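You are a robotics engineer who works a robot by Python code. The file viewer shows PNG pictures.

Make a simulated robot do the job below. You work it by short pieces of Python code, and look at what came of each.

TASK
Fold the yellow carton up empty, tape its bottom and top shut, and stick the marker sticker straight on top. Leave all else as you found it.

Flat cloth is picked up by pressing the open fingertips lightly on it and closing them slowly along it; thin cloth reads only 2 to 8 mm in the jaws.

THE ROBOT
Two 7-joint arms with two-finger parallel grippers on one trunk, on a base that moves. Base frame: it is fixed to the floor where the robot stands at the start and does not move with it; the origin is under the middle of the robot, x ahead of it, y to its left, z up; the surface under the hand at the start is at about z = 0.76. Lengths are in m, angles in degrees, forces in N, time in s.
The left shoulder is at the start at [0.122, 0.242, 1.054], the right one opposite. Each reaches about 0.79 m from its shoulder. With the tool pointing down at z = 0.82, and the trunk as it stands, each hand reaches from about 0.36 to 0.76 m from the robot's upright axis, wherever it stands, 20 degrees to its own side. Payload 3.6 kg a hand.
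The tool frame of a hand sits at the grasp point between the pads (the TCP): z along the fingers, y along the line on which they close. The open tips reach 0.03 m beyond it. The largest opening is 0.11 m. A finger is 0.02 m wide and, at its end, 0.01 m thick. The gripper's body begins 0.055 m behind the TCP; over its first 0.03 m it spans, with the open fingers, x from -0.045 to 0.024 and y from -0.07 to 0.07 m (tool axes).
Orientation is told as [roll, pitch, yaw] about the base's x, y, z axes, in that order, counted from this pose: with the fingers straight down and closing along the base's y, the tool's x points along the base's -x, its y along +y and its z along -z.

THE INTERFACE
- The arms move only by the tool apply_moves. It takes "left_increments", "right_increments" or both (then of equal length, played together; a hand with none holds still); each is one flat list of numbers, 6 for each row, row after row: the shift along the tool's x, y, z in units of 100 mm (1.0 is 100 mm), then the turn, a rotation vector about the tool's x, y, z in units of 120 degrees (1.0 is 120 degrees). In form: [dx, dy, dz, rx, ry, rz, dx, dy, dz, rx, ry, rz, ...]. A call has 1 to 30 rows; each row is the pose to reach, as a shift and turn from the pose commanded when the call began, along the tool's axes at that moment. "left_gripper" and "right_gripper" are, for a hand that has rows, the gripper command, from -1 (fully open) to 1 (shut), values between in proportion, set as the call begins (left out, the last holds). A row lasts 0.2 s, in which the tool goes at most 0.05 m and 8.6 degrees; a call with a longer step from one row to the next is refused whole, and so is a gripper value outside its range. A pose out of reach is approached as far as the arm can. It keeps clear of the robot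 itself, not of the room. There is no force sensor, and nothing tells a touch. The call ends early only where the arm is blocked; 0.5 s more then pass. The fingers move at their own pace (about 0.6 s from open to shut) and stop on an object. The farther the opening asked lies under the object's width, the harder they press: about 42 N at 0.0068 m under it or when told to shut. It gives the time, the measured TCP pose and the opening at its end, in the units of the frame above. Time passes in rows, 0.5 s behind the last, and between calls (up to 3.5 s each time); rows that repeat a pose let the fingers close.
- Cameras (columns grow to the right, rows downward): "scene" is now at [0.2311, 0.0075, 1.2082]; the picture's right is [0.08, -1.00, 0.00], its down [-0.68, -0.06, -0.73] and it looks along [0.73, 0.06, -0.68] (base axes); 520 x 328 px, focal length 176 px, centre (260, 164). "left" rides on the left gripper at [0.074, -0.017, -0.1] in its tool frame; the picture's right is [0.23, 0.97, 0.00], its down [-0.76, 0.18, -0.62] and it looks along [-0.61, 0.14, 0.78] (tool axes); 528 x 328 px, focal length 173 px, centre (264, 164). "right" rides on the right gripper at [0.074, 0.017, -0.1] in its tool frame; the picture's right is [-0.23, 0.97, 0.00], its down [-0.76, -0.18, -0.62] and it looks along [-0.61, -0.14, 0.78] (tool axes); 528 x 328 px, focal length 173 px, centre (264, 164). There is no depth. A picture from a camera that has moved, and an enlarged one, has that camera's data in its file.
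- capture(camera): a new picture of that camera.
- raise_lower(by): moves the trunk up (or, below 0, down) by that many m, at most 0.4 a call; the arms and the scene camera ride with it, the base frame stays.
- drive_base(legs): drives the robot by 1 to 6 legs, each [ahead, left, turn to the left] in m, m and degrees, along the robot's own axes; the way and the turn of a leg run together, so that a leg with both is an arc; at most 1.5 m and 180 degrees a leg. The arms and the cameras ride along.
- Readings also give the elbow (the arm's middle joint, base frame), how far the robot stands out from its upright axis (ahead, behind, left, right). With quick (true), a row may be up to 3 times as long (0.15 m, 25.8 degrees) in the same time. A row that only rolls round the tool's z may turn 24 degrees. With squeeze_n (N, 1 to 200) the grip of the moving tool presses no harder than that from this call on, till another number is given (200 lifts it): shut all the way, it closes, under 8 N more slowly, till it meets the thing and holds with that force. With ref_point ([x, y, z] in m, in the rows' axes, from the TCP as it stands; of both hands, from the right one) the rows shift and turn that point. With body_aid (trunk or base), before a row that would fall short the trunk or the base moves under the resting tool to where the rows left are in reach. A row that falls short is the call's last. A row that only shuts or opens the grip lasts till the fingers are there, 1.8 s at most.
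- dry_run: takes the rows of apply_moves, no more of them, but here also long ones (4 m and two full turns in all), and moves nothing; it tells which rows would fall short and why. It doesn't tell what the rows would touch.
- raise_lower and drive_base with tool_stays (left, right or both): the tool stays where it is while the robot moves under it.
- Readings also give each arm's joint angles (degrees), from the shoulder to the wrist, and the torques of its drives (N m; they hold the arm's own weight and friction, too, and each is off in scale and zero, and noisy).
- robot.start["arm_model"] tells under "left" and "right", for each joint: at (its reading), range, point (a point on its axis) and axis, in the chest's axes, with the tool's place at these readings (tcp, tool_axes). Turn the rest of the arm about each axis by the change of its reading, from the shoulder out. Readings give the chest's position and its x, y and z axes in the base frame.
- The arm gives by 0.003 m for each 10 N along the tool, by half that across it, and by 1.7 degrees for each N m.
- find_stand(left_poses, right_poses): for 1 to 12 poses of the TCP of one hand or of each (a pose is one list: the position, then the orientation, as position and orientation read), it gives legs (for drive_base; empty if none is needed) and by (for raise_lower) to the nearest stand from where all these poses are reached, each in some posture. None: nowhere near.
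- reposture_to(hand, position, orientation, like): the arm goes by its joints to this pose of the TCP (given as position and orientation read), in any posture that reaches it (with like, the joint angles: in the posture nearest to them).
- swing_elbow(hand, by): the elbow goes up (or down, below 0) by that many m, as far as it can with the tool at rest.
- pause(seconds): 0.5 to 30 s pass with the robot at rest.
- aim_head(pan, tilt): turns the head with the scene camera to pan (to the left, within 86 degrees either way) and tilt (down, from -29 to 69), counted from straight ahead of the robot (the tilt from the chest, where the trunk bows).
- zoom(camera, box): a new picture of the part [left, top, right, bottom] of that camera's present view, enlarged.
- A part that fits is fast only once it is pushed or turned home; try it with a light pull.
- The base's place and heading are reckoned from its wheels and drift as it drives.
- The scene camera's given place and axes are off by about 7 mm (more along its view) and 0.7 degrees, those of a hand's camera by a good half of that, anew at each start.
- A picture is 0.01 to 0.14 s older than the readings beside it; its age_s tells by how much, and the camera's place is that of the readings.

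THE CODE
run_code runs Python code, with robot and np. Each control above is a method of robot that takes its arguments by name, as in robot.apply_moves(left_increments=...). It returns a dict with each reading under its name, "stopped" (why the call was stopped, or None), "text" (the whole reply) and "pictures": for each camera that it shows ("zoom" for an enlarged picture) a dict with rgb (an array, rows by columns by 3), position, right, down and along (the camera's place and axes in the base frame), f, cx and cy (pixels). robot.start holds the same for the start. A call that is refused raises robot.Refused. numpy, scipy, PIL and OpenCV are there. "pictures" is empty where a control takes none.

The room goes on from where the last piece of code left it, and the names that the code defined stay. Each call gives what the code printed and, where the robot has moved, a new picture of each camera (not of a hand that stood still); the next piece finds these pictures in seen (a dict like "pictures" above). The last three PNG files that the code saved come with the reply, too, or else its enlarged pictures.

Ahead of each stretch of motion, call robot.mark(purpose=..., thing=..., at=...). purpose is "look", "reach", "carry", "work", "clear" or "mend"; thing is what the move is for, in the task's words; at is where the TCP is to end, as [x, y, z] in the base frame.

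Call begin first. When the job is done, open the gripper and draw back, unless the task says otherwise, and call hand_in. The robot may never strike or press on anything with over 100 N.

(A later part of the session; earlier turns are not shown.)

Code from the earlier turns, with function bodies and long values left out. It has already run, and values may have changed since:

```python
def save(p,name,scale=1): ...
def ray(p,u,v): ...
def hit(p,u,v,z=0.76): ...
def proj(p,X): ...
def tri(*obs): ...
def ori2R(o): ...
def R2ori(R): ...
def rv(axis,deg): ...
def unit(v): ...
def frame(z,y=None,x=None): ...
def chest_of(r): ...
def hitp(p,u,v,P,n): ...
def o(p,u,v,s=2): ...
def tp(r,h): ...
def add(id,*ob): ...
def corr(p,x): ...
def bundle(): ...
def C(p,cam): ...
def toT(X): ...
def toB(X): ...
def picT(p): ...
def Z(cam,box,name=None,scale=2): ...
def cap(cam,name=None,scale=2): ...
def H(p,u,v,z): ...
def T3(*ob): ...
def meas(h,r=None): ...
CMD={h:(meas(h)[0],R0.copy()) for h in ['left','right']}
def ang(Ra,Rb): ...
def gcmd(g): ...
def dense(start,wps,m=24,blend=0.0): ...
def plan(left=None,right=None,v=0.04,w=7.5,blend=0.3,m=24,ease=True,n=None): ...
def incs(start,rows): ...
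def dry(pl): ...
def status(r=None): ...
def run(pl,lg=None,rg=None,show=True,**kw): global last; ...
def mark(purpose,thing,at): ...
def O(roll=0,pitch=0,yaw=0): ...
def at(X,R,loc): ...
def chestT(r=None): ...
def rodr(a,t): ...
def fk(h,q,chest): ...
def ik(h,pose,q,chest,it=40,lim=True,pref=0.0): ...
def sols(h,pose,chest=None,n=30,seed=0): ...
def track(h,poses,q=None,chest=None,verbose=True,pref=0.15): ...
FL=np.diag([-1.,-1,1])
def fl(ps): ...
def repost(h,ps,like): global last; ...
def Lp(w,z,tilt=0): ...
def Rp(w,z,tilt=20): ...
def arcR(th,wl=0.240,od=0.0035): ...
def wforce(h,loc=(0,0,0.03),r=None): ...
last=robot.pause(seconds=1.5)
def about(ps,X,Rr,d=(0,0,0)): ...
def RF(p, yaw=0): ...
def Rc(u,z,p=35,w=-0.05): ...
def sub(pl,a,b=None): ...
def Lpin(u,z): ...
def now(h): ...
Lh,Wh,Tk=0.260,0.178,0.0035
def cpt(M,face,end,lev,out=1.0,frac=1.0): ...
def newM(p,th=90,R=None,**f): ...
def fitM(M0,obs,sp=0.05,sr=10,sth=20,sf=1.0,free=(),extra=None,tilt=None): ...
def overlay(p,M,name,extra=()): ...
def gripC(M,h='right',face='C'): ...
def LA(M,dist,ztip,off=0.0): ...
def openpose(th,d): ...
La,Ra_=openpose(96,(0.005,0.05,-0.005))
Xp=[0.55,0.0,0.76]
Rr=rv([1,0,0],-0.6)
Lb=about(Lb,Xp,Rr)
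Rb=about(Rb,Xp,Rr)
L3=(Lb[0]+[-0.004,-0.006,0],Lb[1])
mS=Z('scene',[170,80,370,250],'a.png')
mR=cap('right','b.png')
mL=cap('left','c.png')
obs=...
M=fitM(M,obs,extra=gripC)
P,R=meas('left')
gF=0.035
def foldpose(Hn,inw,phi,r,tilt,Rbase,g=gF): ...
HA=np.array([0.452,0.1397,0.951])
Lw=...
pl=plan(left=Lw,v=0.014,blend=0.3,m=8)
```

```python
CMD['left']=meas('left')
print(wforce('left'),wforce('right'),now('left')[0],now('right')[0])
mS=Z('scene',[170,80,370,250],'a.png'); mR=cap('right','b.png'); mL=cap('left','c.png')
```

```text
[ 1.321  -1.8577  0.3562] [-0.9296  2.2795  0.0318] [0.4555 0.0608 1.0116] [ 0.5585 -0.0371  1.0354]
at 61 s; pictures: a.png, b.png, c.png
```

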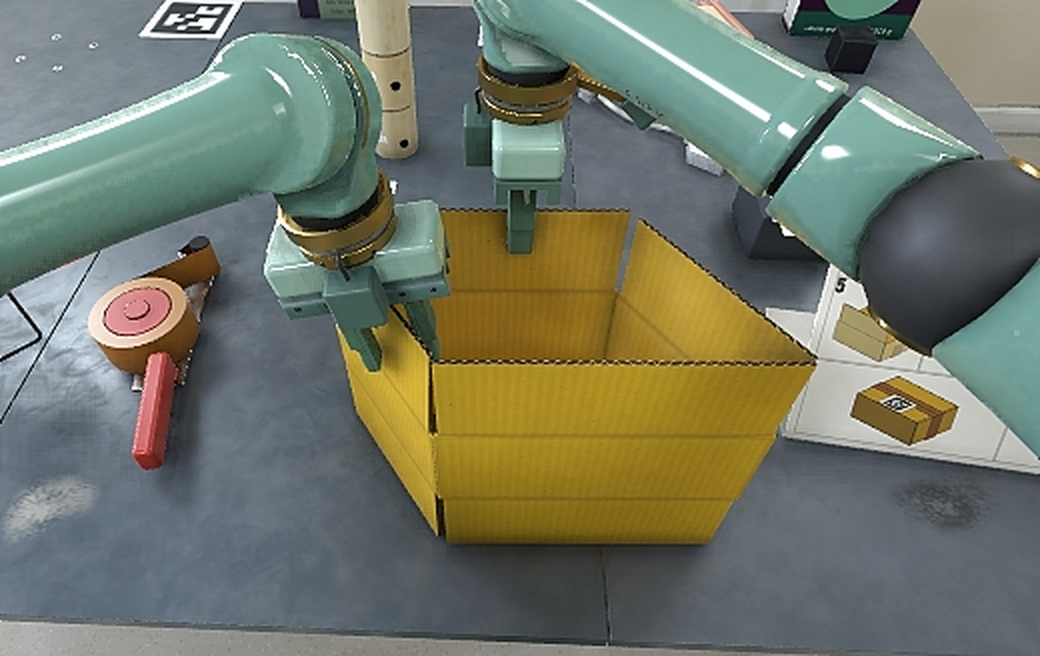

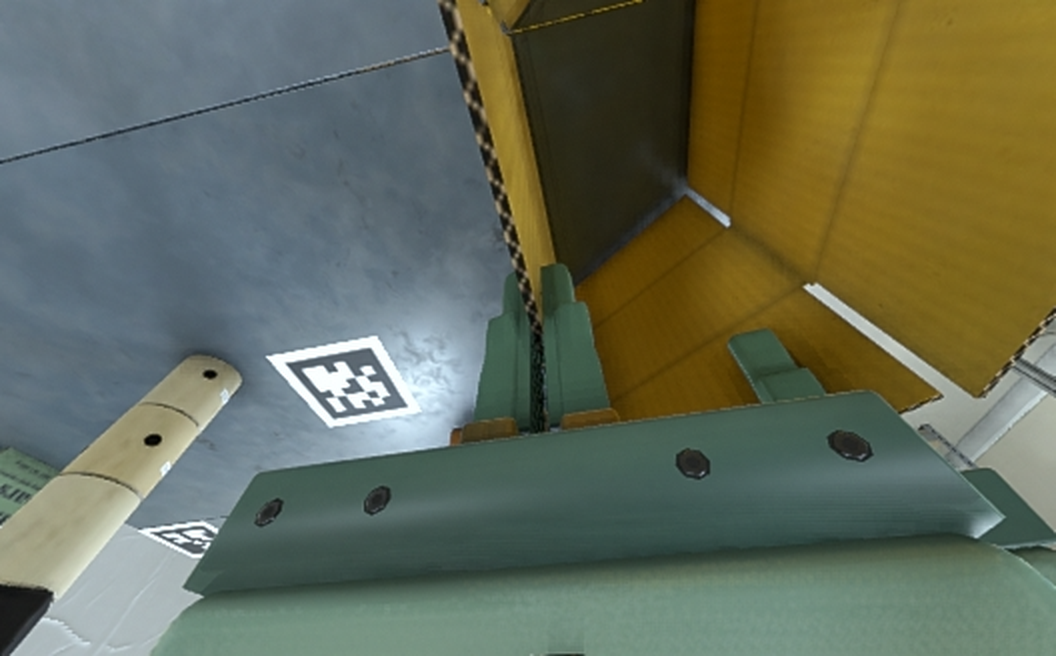

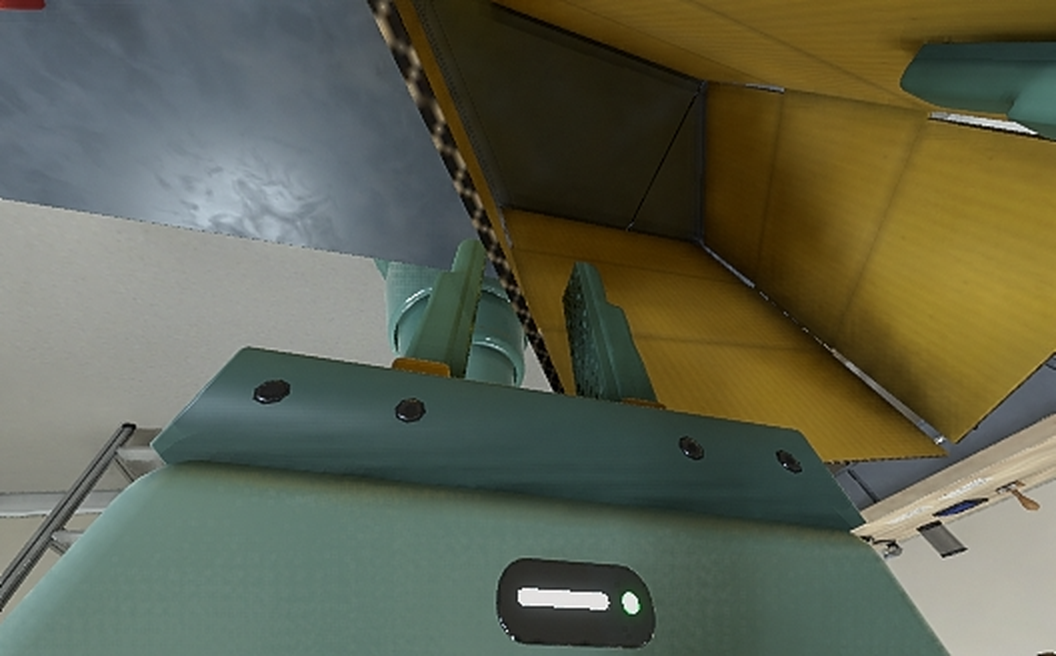

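```python
CMD['right']=meas('right')
M=newM([0.466,0.005,0.903],125)
obs=[(mS,434,365,('D','A','tt')),(mS,818,364,('D','B','tt')),(mS,447,544,('D','A','bt')),(mS,707,544,('D','B','bt')),(mS,630,212,('C','B','tt',0)),(mS,776,436,('D','B','tc')),(mS,437,434,('D','A','tc')),(mS,739,499,('D','B','bc')),(mS,443,498,('D','A','bc')),(mS,638,220,('B','C','tt',0)),(mR,685,195,('A','D','bt',0)),(mR,982,396,('D','A','tt',0)),(mR,942,395,('A','D','tt',0)),(mL,956,442,('B','D','tt',0)),(mL,948,453,('D','B','tt',0)),(mL,698,240,('D','B','bt',0)),(mS,438,536,('A','D','bt'))]
M=fitM(M,obs,extra=gripC,free=('At','Ct','Cb','Db'))
overlay(mS,M,'a.png');overlay(mL,M,'b.png')
for k in [('C','A','bt'),('C','B','bt'),('D','A','bt'),('D','B','bt'),('A',0.45,'tt'),('A',0.45,'tc')]: print(k,cpt(M,*k))
```

```text
fit p [0.4597 0.0044 0.9047] rot [ 0.3  1.1 -0. ] th 124.7 {'At': np.float64(4.9), 'Bt': np.float64(-0.5), 'Ct': np.float64(-3.4), 'Dt': np.float64(-2.2), 'Ab': np.float64(-0.4), 'Bb': np.float64(0.0), 'Cb': np.float64(0.0), 'Db': np.float64(-1.2)}
res [0.2 2.  1.  1.2 0.8 0.6 1.3 1.3 2.2 0.4 0.4 1.9 0.1 1.4 1.7 4.4 0.7]
('C', 'A', 'bt') [0.5496 0.1322 0.7621]
('C', 'B', 'bt') [ 0.5495 -0.1218  0.7608]
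('D', 'A', 'bt') [0.3944 0.0309 0.7646]
('D', 'B', 'bt') [ 0.3943 -0.2231  0.7633]
('A', 0.45, 'tt') [0.4879 0.0847 1.0426]
('A', 0.45, 'tc') [0.4818 0.0915 0.9522]
at 61 s; pictures: a.png, b.png
```

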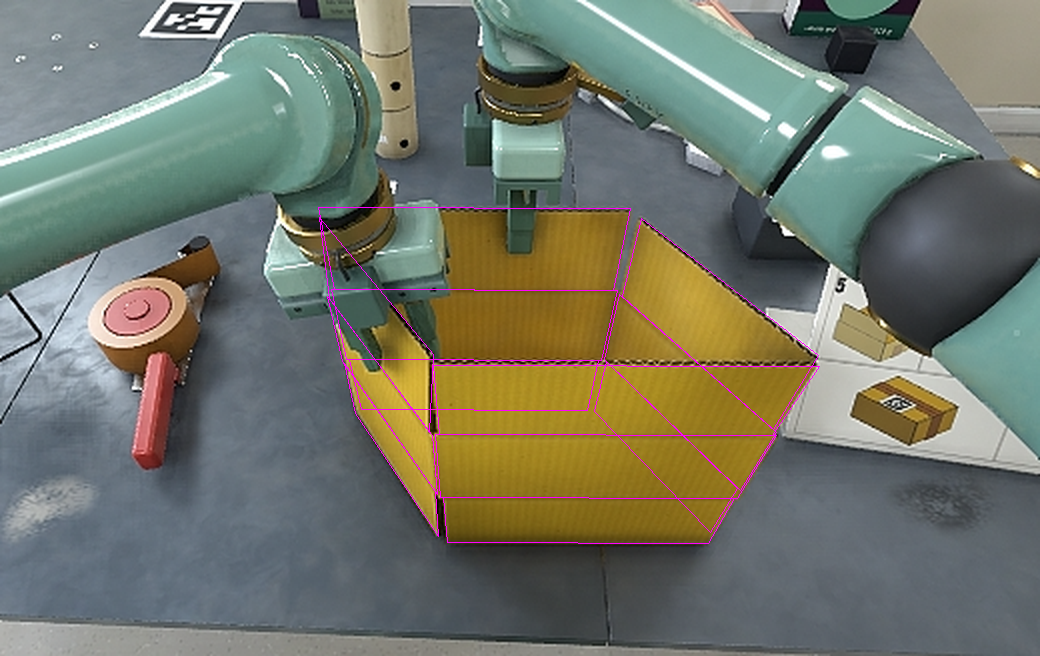

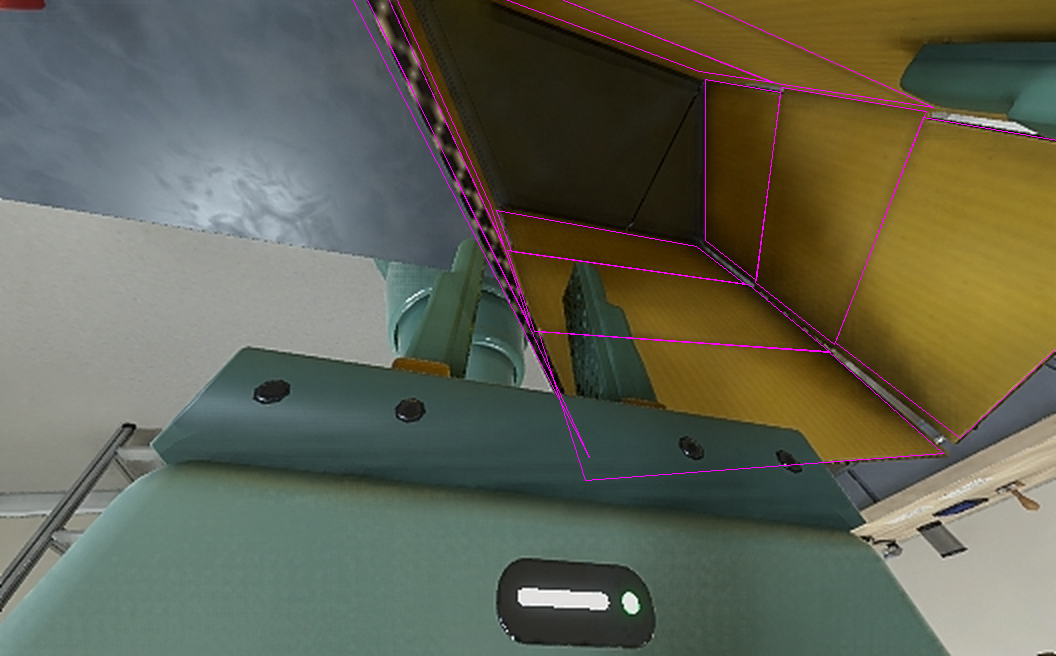

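```python
Lw=[(np.array([0.455,0.085,1.04]),O(-6)@FL),(np.array([0.462,0.148,1.054]),O()@FL)]
Rw=[((CMD['right'][0]+Rb[0])/2,Rb[1]),Rb]
pl=plan(left=Lw,right=Rw,v=0.018)
mark('mend','yellow carton',Lw[-1][0]); run(pl)
mS=Z('scene',[170,80,370,250],'a.png'); mR=cap('right','b.png'); mL=cap('left','c.png')
```

```text
left P [0.464  0.1485 1.0545] err mm [2.  0.5 0.5] rot err [-0.6 -0.1 -0.1] w 0.0353 q [82.8, 35.2, -76.4, 103.1, 123.1, -121.0, -72.5] elb [0.32 0.4  1.21]
right P [ 0.5529 -0.0253  1.0336] err mm [-2.1  1.9 -1.2] rot err [ 0.6  0.2 -0.3] w 0.0026 q [78.2, 3.5, -64.9, 62.1, 108.8, -127.9, 7.8] elb [ 0.36 -0.23  1.18]
t 63.3 stopped None chest [0.0346 0.0017 1.2604]
at 63 s; pictures: scene, right, left, a.png, b.png, c.png
```

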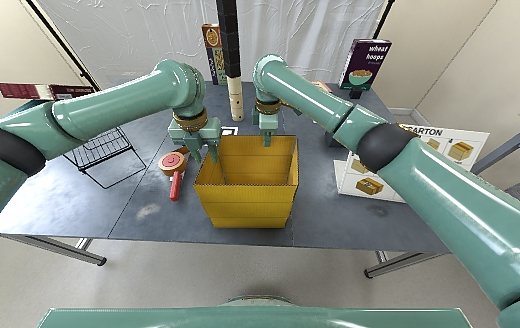

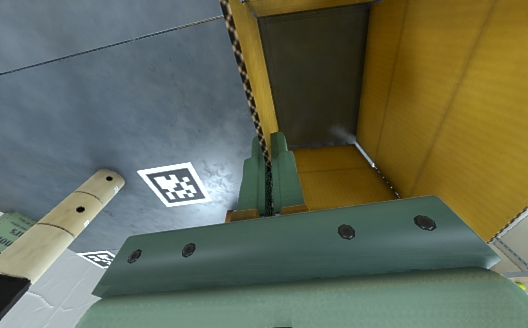

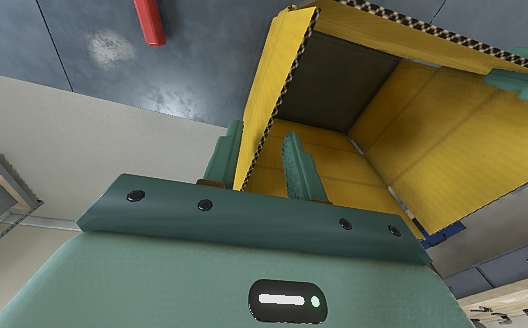

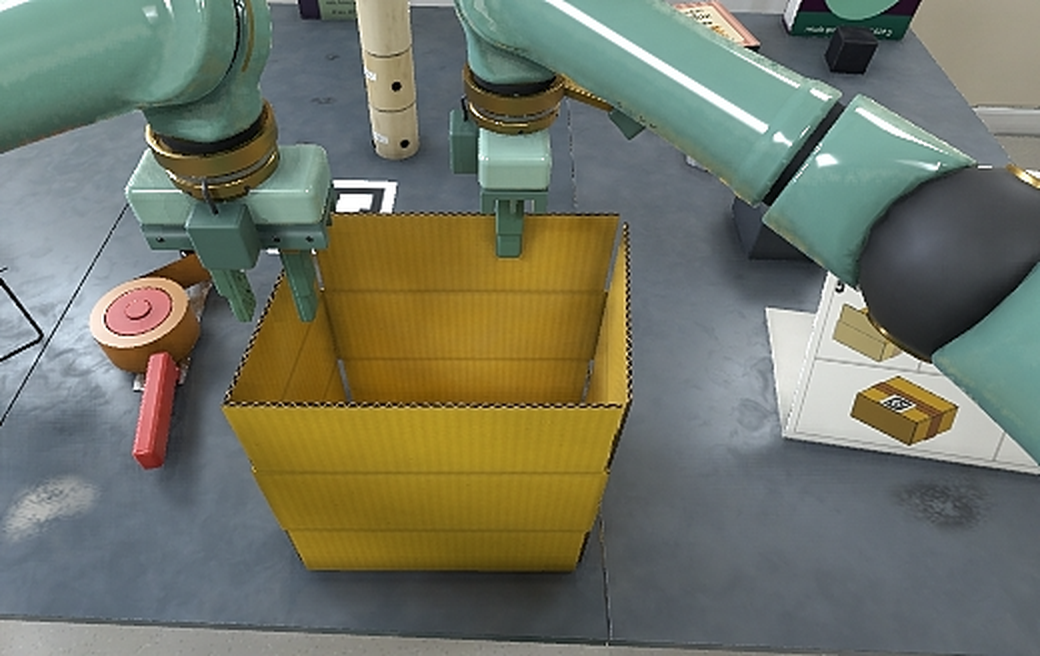

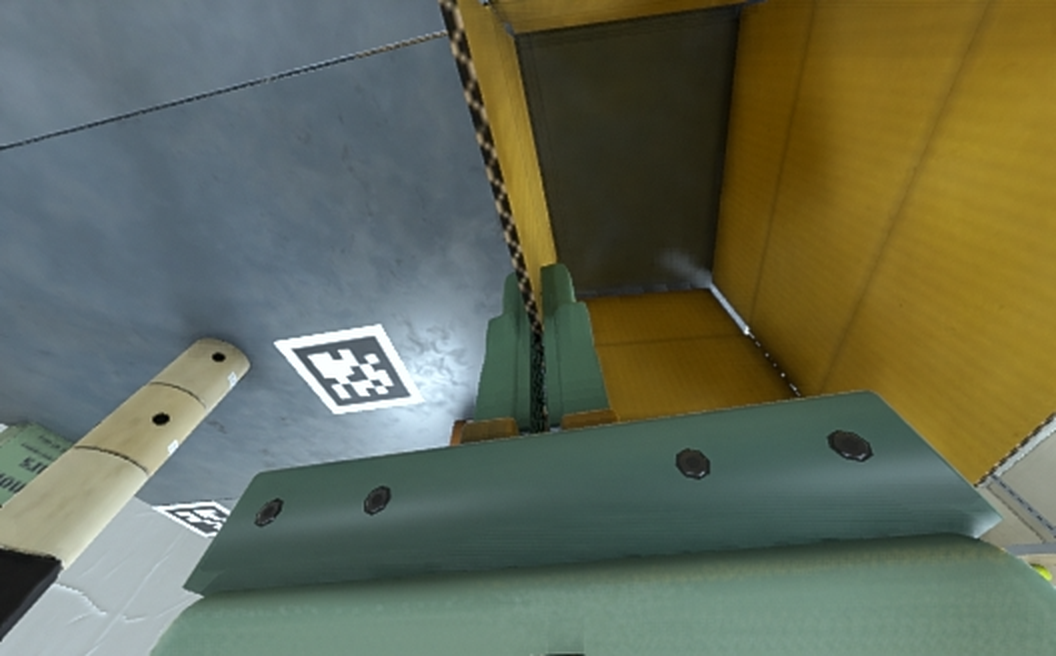

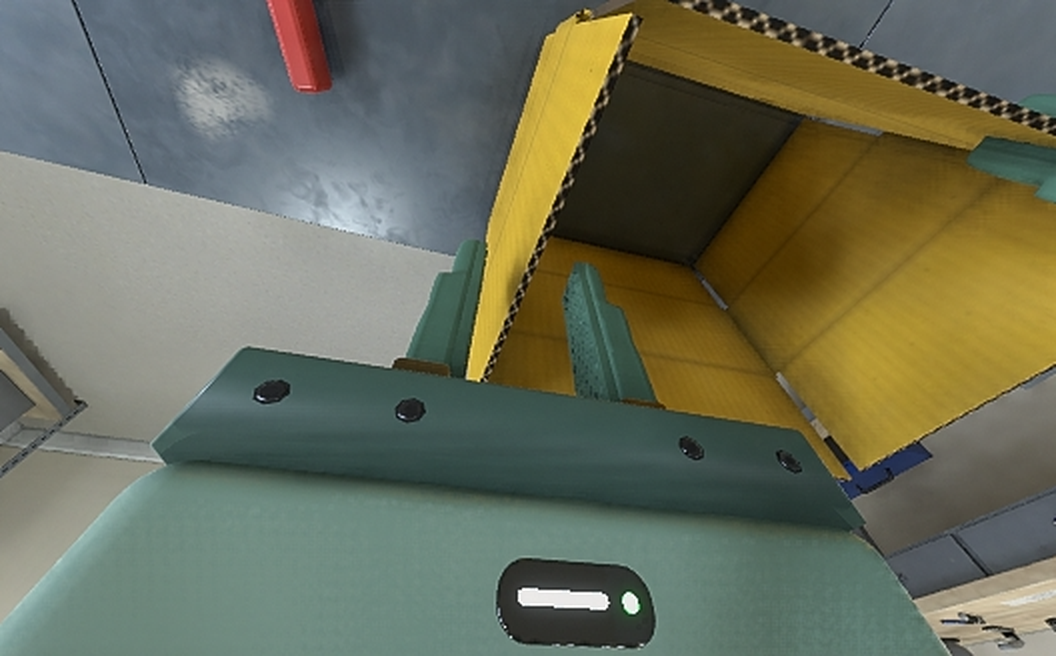

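```python
M=newM([0.463,0.01,0.903],83)
obs=[(mS,223,406,('D','A','tt')),(mS,622,407,('D','B','tt')),(mS,308,570,('D','A','bt')),(mS,576,571,('D','B','bt')),(mS,620,216,('C','B','tt',0)),(mS,608,472,('D','B','tc')),(mS,253,470,('D','A','tc')),(mS,589,531,('D','B','bc')),(mS,285,530,('D','A','bc')),(mS,623,224,('B','C','tt',0)),(mR,710,288,('A','D','bt',0)),(mR,975,486,('D','A','tt',0)),(mL,632,14,('A','C','tt')),(mL,862,469,('B','D','tt',0)),(mL,693,263,('D','B','bt',0))]
M=fitM(M,obs,extra=gripC,free=('At','Bt'))
def onflap(M,face,u,lev='tt',out=.5):
    a=cpt(M,face,0.,lev,out);b=cpt(M,face,1.,lev,out); return a+(b-a)*(u-a[0])/(b[0]-a[0])
UF=0.436
for f_ in 'AB': print(onflap(M,f_,UF),onflap(M,f_,UF,'tc',0))
RB=O(0,-5)@FL
HA=onflap(M,'A',UF,'tc',0);HB=onflap(M,'B',UF,'tc',0)
LA0=foldpose(HA,[0,-1,0],-6,0.068,3,RB); RB0=foldpose(HB,[0,1,0],-6,0.068,3,RB)
Rw=[(CMD['right'][0]+[-0.002,0,0.06],CMD['right'][1]),(RB0[0]+[0.02,0.005,0.065],rv([0,0,1],-20)@RB0[1]),(RB0[0]+[0,0,0.04],RB0[1]),RB0]
Lw=[CMD['left'],LA0,LA0,LA0]
pl=plan(left=Lw,right=Rw,blend=0.3); dry(pl); print(LA0[0],RB0[0])
```

```text
fit p [0.4619 0.014  0.9024] rot [ 0.3 -0.   0. ] th 83.2 {'At': np.float64(4.2), 'Bt': np.float64(-0.1), 'Ct': np.float64(-0.3), 'Dt': np.float64(-1.4), 'Ab': np.float64(-1.2), 'Bb': np.float64(0.0), 'Cb': np.float64(0.0), 'Db': np.float64(-0.2)}
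res [ 0.4  2.2  0.8  2.   0.4  0.5  2.   1.5  0.6  1.2  1.  39.5  0.3  0.2  4.5]
[0.436  0.1519 1.041 ] [0.436  0.1573 0.9507]
[ 0.436  -0.1051  1.0398] [ 0.436  -0.1027  0.9493]
DRY 15 every row is in reach
[0.4338 0.1522 1.0434] [ 0.4338 -0.0976  1.042 ]
at 63 s; pictures: scene
```

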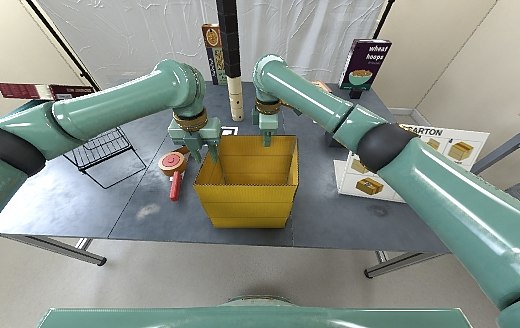

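```python
def hold(pl,n=1): return {h:[CMD[h]]*n+r_ for h,r_ in pl.items()}
mark('reach','yellow carton',RB0[0]); run(hold(pl),rg=gcmd(gF))
mS=Z('scene',[170,80,370,250],'a.png'); mR=cap('right','b.png'); mL=cap('left','c.png')
```

```text
left P [0.4355 0.1509 1.0433] err mm [ 1.7 -1.2 -0.1] rot err [-0.5  0.2 -0.2] w 0.0353 q [78.0, 40.6, -74.1, 114.4, 115.2, -115.8, -70.6] elb [0.3  0.42 1.19]
right P [ 0.4315 -0.0961  1.0422] err mm [-2.4  1.4  0.2] rot err [-0.1  0.2 -0.2] w 0.0348 q [66.8, 27.1, -61.2, 111.4, 118.8, -137.7, -54.6] elb [ 0.31 -0.36  1.13]
t 67.8 stopped None chest [0.0351 0.001  1.2607]
at 68 s; pictures: scene, right, left, a.png, b.png, c.png
```

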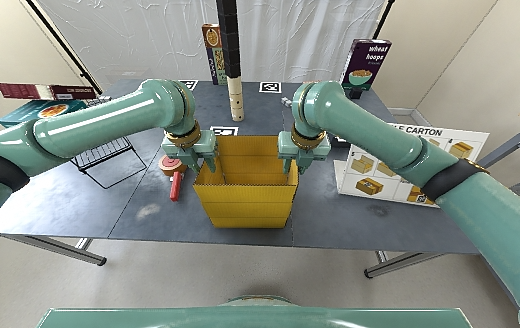

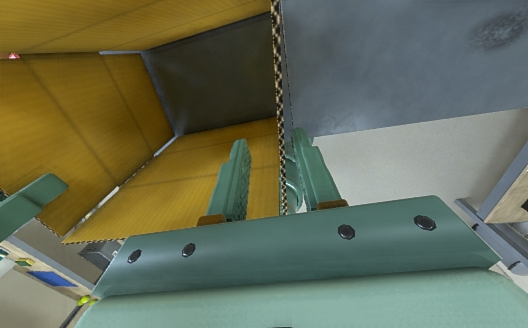

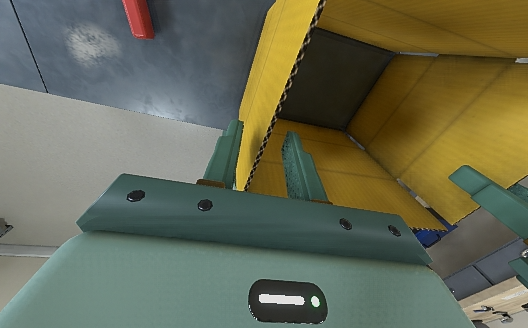

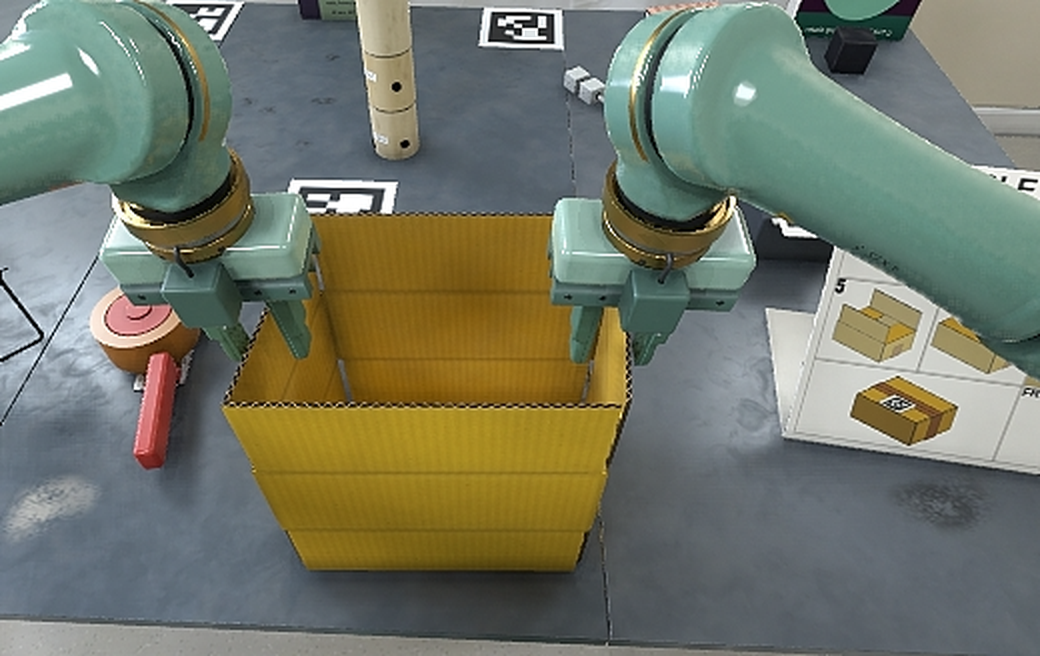

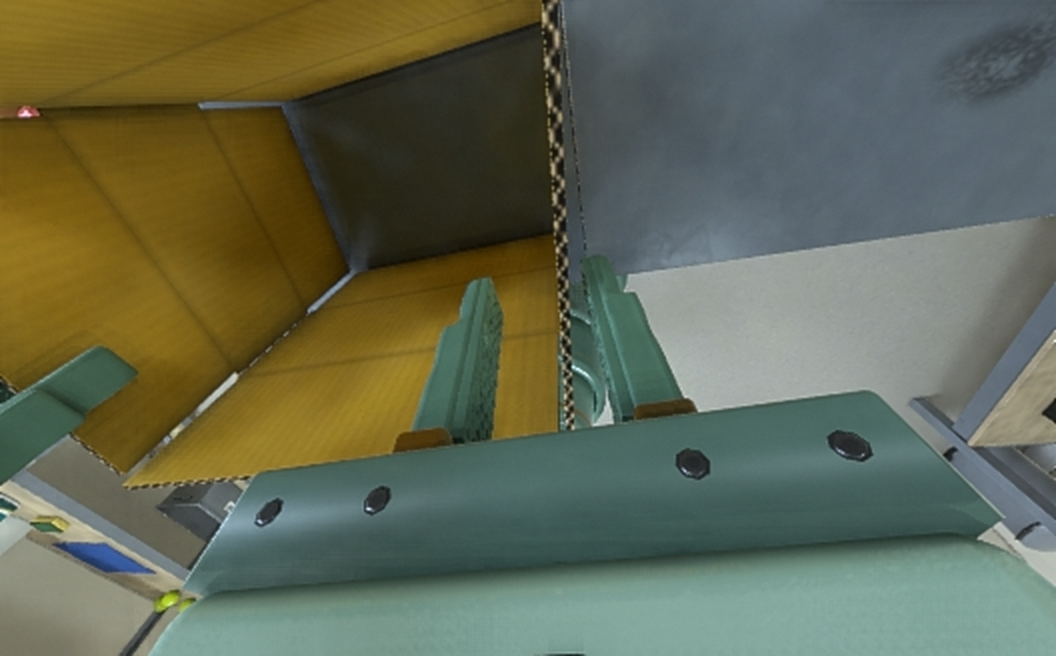

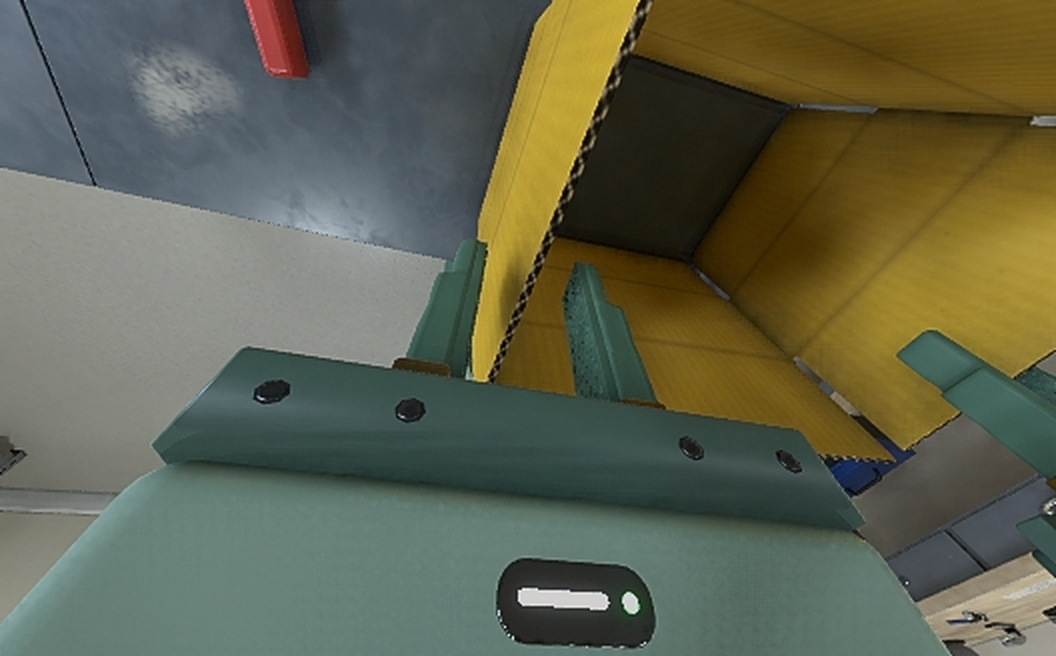

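```python
def both(seq):
    return [foldpose(HA,[0,-1,0],p,r_,t,RB) for p,r_,t in seq],[foldpose(HB,[0,1,0],p,r_,t,RB) for p,r_,t in seq]
Lw,Rw=both([(0,0.068,4),(15,0.068,7),(30,0.067,10),(45,0.066,14)])
pl=plan(left=Lw,right=Rw,v=0.012,m=8)
mark('work','yellow carton',Lw[-1][0]); run(pl)
print(wforce('left'),wforce('right'))
mS=Z('scene',[170,80,370,250],'a.png'); mR=cap('right','b.png'); mL=cap('left','c.png')
```

```text
left P [0.4333 0.1027 1.0341] err mm [-0.5  1.5  0.8] rot err [-0.1 -0.3 -0.2] w 0.0356 q [70.6, 36.6, -67.9, 113.7, 108.4, -107.5, -73.9] elb [0.3  0.41 1.16]
right P [ 0.4318 -0.0453  1.0323] err mm [-2.   1.3  0.4] rot err [-0.5  0.3 -0.2] w 0.0354 q [59.3, 20.7, -54.7, 109.5, 108.6, -130.2, -60.9] elb [ 0.31 -0.33  1.1 ]
t 69.4 stopped None chest [0.0336 0.0013 1.2605]
[ 0.9129 -4.4274  1.2097] [0.7493 5.3371 1.3309]
at 69 s; pictures: scene, right, left, a.png, b.png, c.png
```

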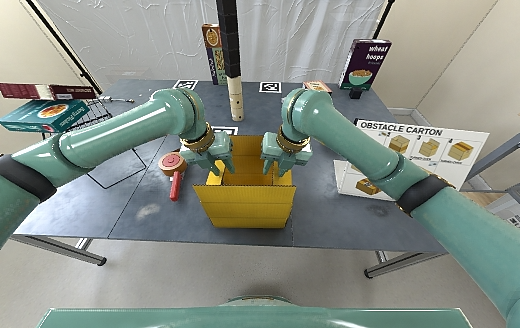

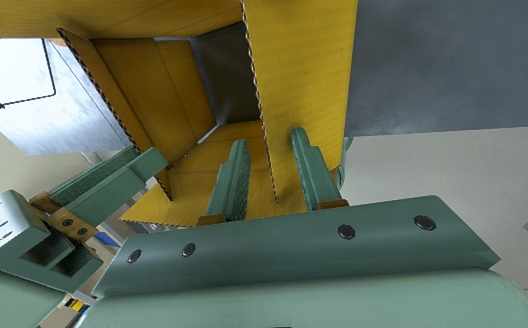

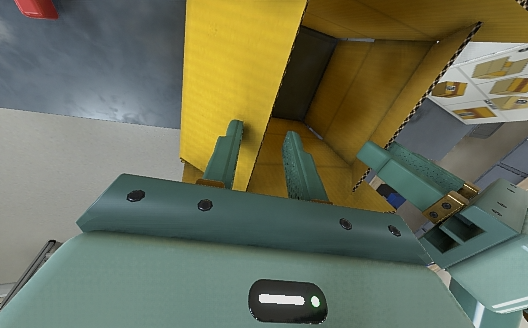

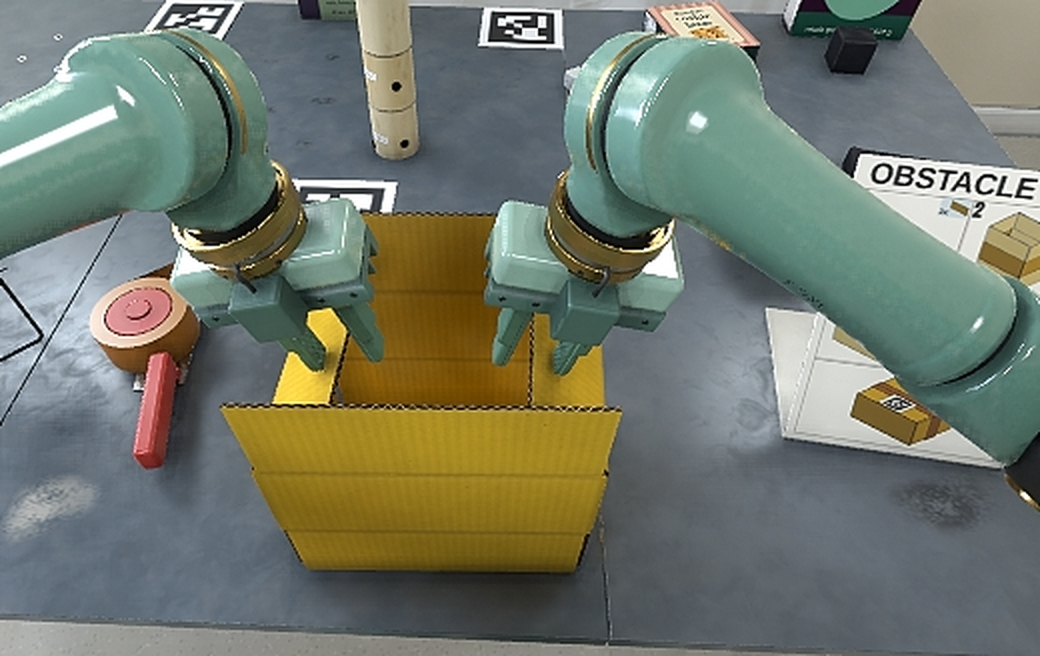

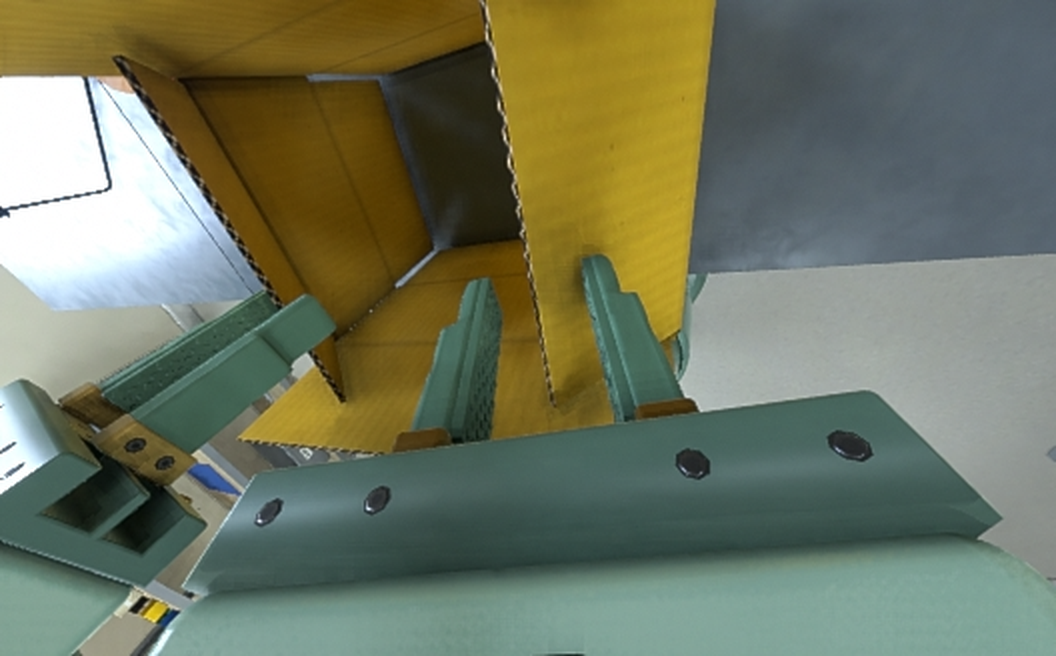

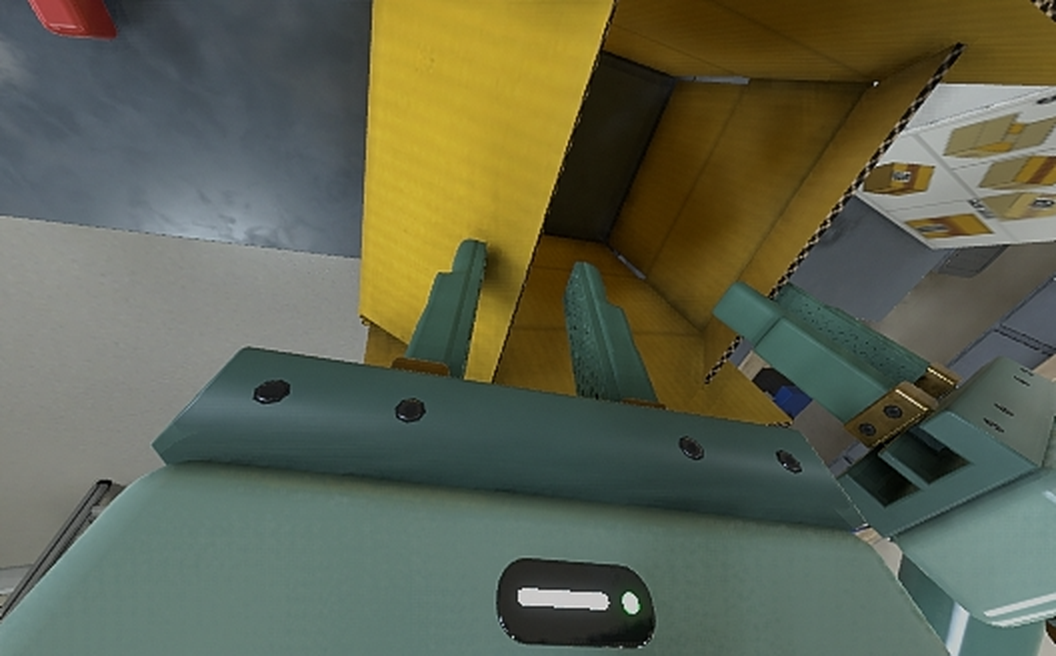

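```python
Lw,Rw=both([(60,0.066,18),(75,0.065,21),(90,0.064,23),(105,0.064,22),(120,0.064,18),(133,0.064,14)])
pl=plan(left=Lw,right=Rw,v=0.012,m=8); dry(pl)
mark('work','yellow carton',Lw[-1][0]); run(pl)
print(wforce('left'),wforce('right'))
mS=Z('scene',[170,80,370,250],'a.png'); mR=cap('right','b.png'); mL=cap('left','c.png')
```

```text
DRY 10 every row is in reach
left P [0.4354 0.0876 0.9434] err mm [ 1.6 -0.9  0.2] rot err [-0.5 -0.2 -0.3] w 0.0351 q [58.7, 32.9, -69.0, 107.5, 92.5, -99.3, -82.2] elb [0.29 0.39 1.1 ]
right P [ 0.4316 -0.0307  0.9435] err mm [-2.2  3.2  1.7] rot err [-0.3  0.3 -0.2] w 0.0344 q [44.6, 15.6, -51.5, 103.2, 88.3, -123.0, -75.8] elb [ 0.26 -0.3   1.03]
t 71.9 stopped None chest [0.0344 0.0015 1.2601]
[-0.2181 -1.0015  0.2388] [0.9045 0.5705 0.2182]
at 72 s; pictures: scene, right, left, a.png, b.png, c.png
```

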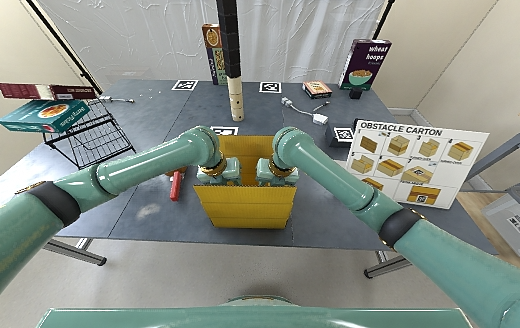

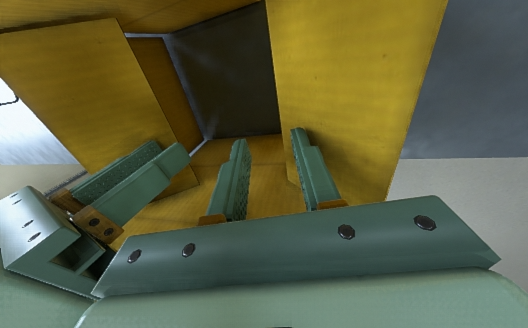

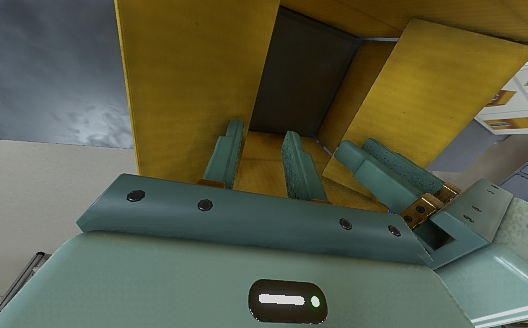

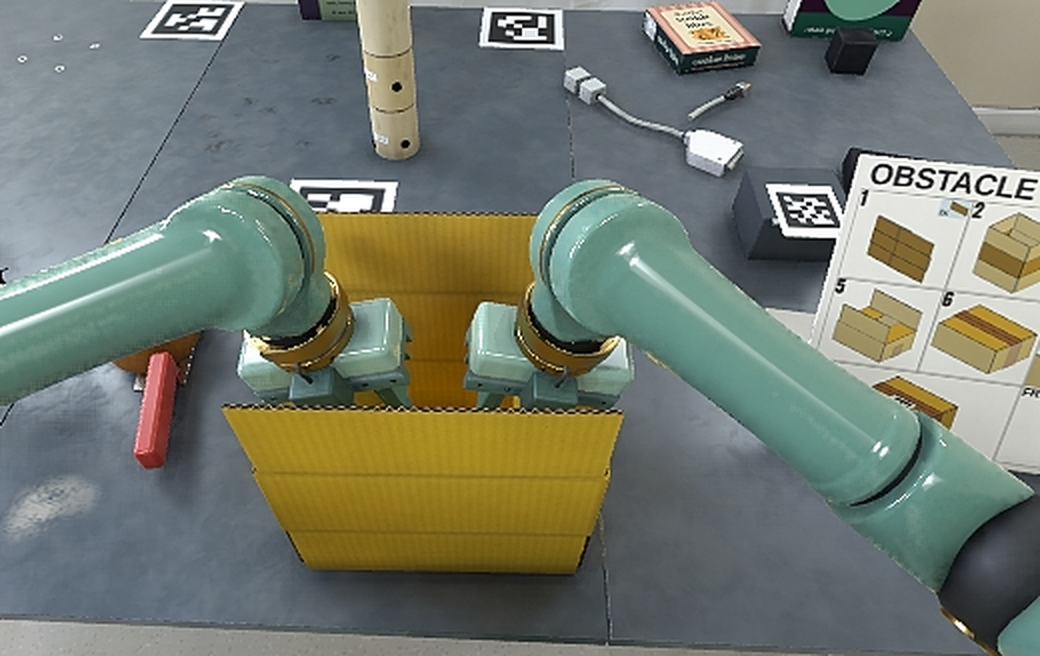

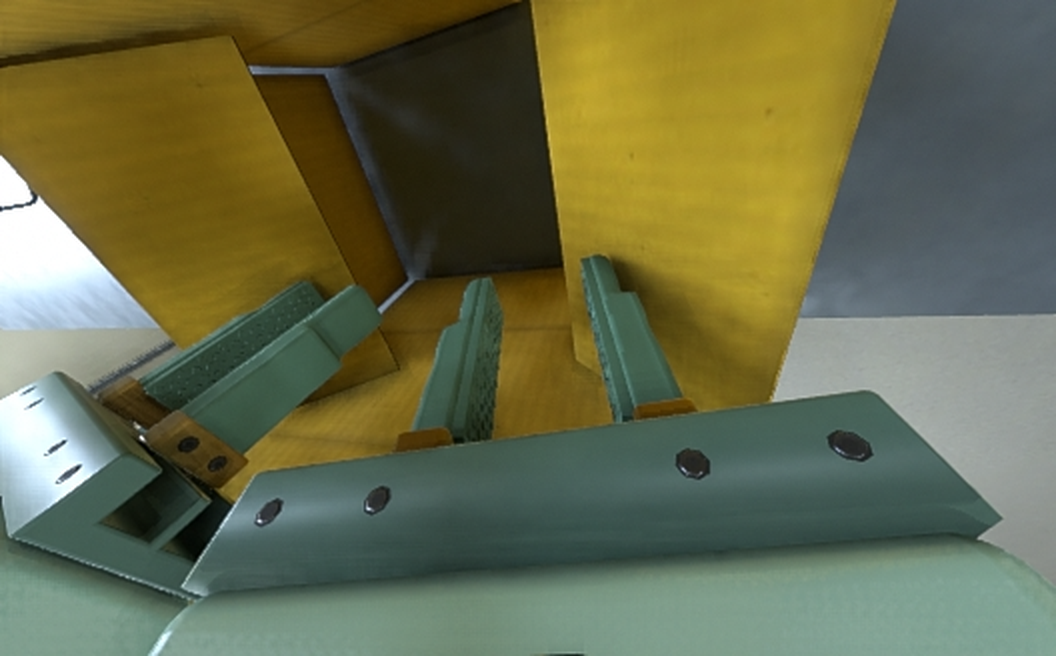

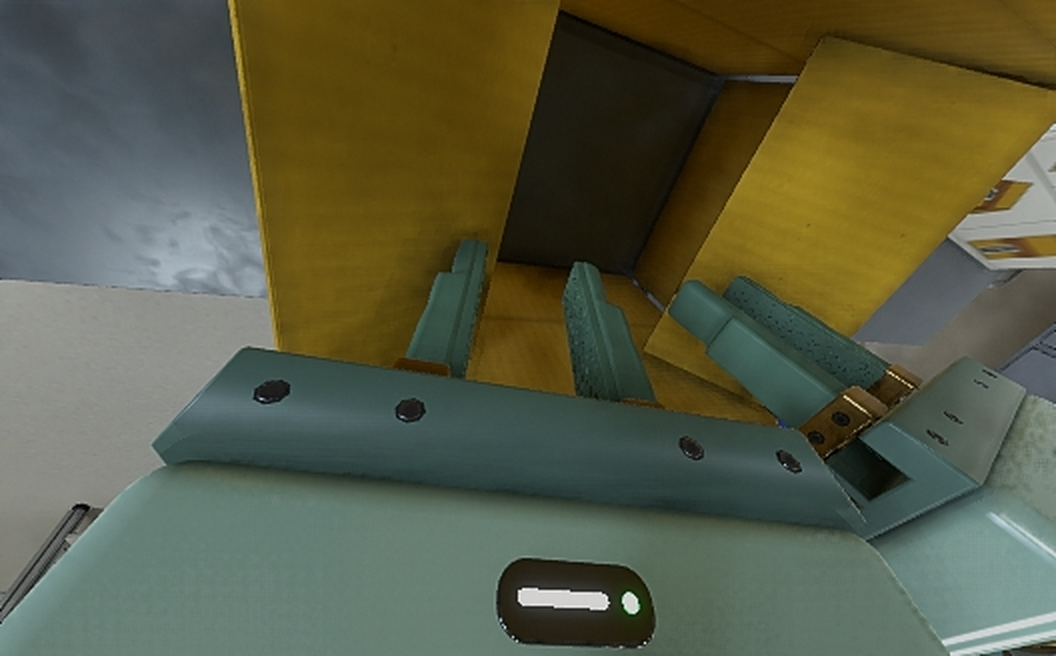

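```python
Lw,Rw=both([(105,0.064,18),(75,0.065,18),(45,0.08,14)])
pl=plan(left=Lw,right=Rw,v=0.025,m=8)
mark('clear','yellow carton',Lw[-1][0]); run(pl)
mS=Z('scene',[170,80,370,250],'a.png'); mR=cap('right','b.png'); mL=cap('left','c.png')
```

```text
left P [0.4359 0.0924 1.0437] err mm [2.1 1.1 0.5] rot err [-0.5 -0.2 -0.1] w 0.0351 q [72.6, 35.0, -68.7, 113.1, 109.4, -107.6, -72.3] elb [0.31 0.4  1.17]
right P [ 0.4314 -0.0362  1.042 ] err mm [-2.4  0.5  0.2] rot err [ 0.1  0.  -0.1] w 0.0348 q [60.1, 19.0, -54.5, 109.2, 109.6, -131.3, -59.1] elb [ 0.31 -0.32  1.1 ]
t 73.5 stopped None chest [0.0348 0.003  1.2603]
at 73 s; pictures: scene, right, left, a.png, b.png, c.png
```

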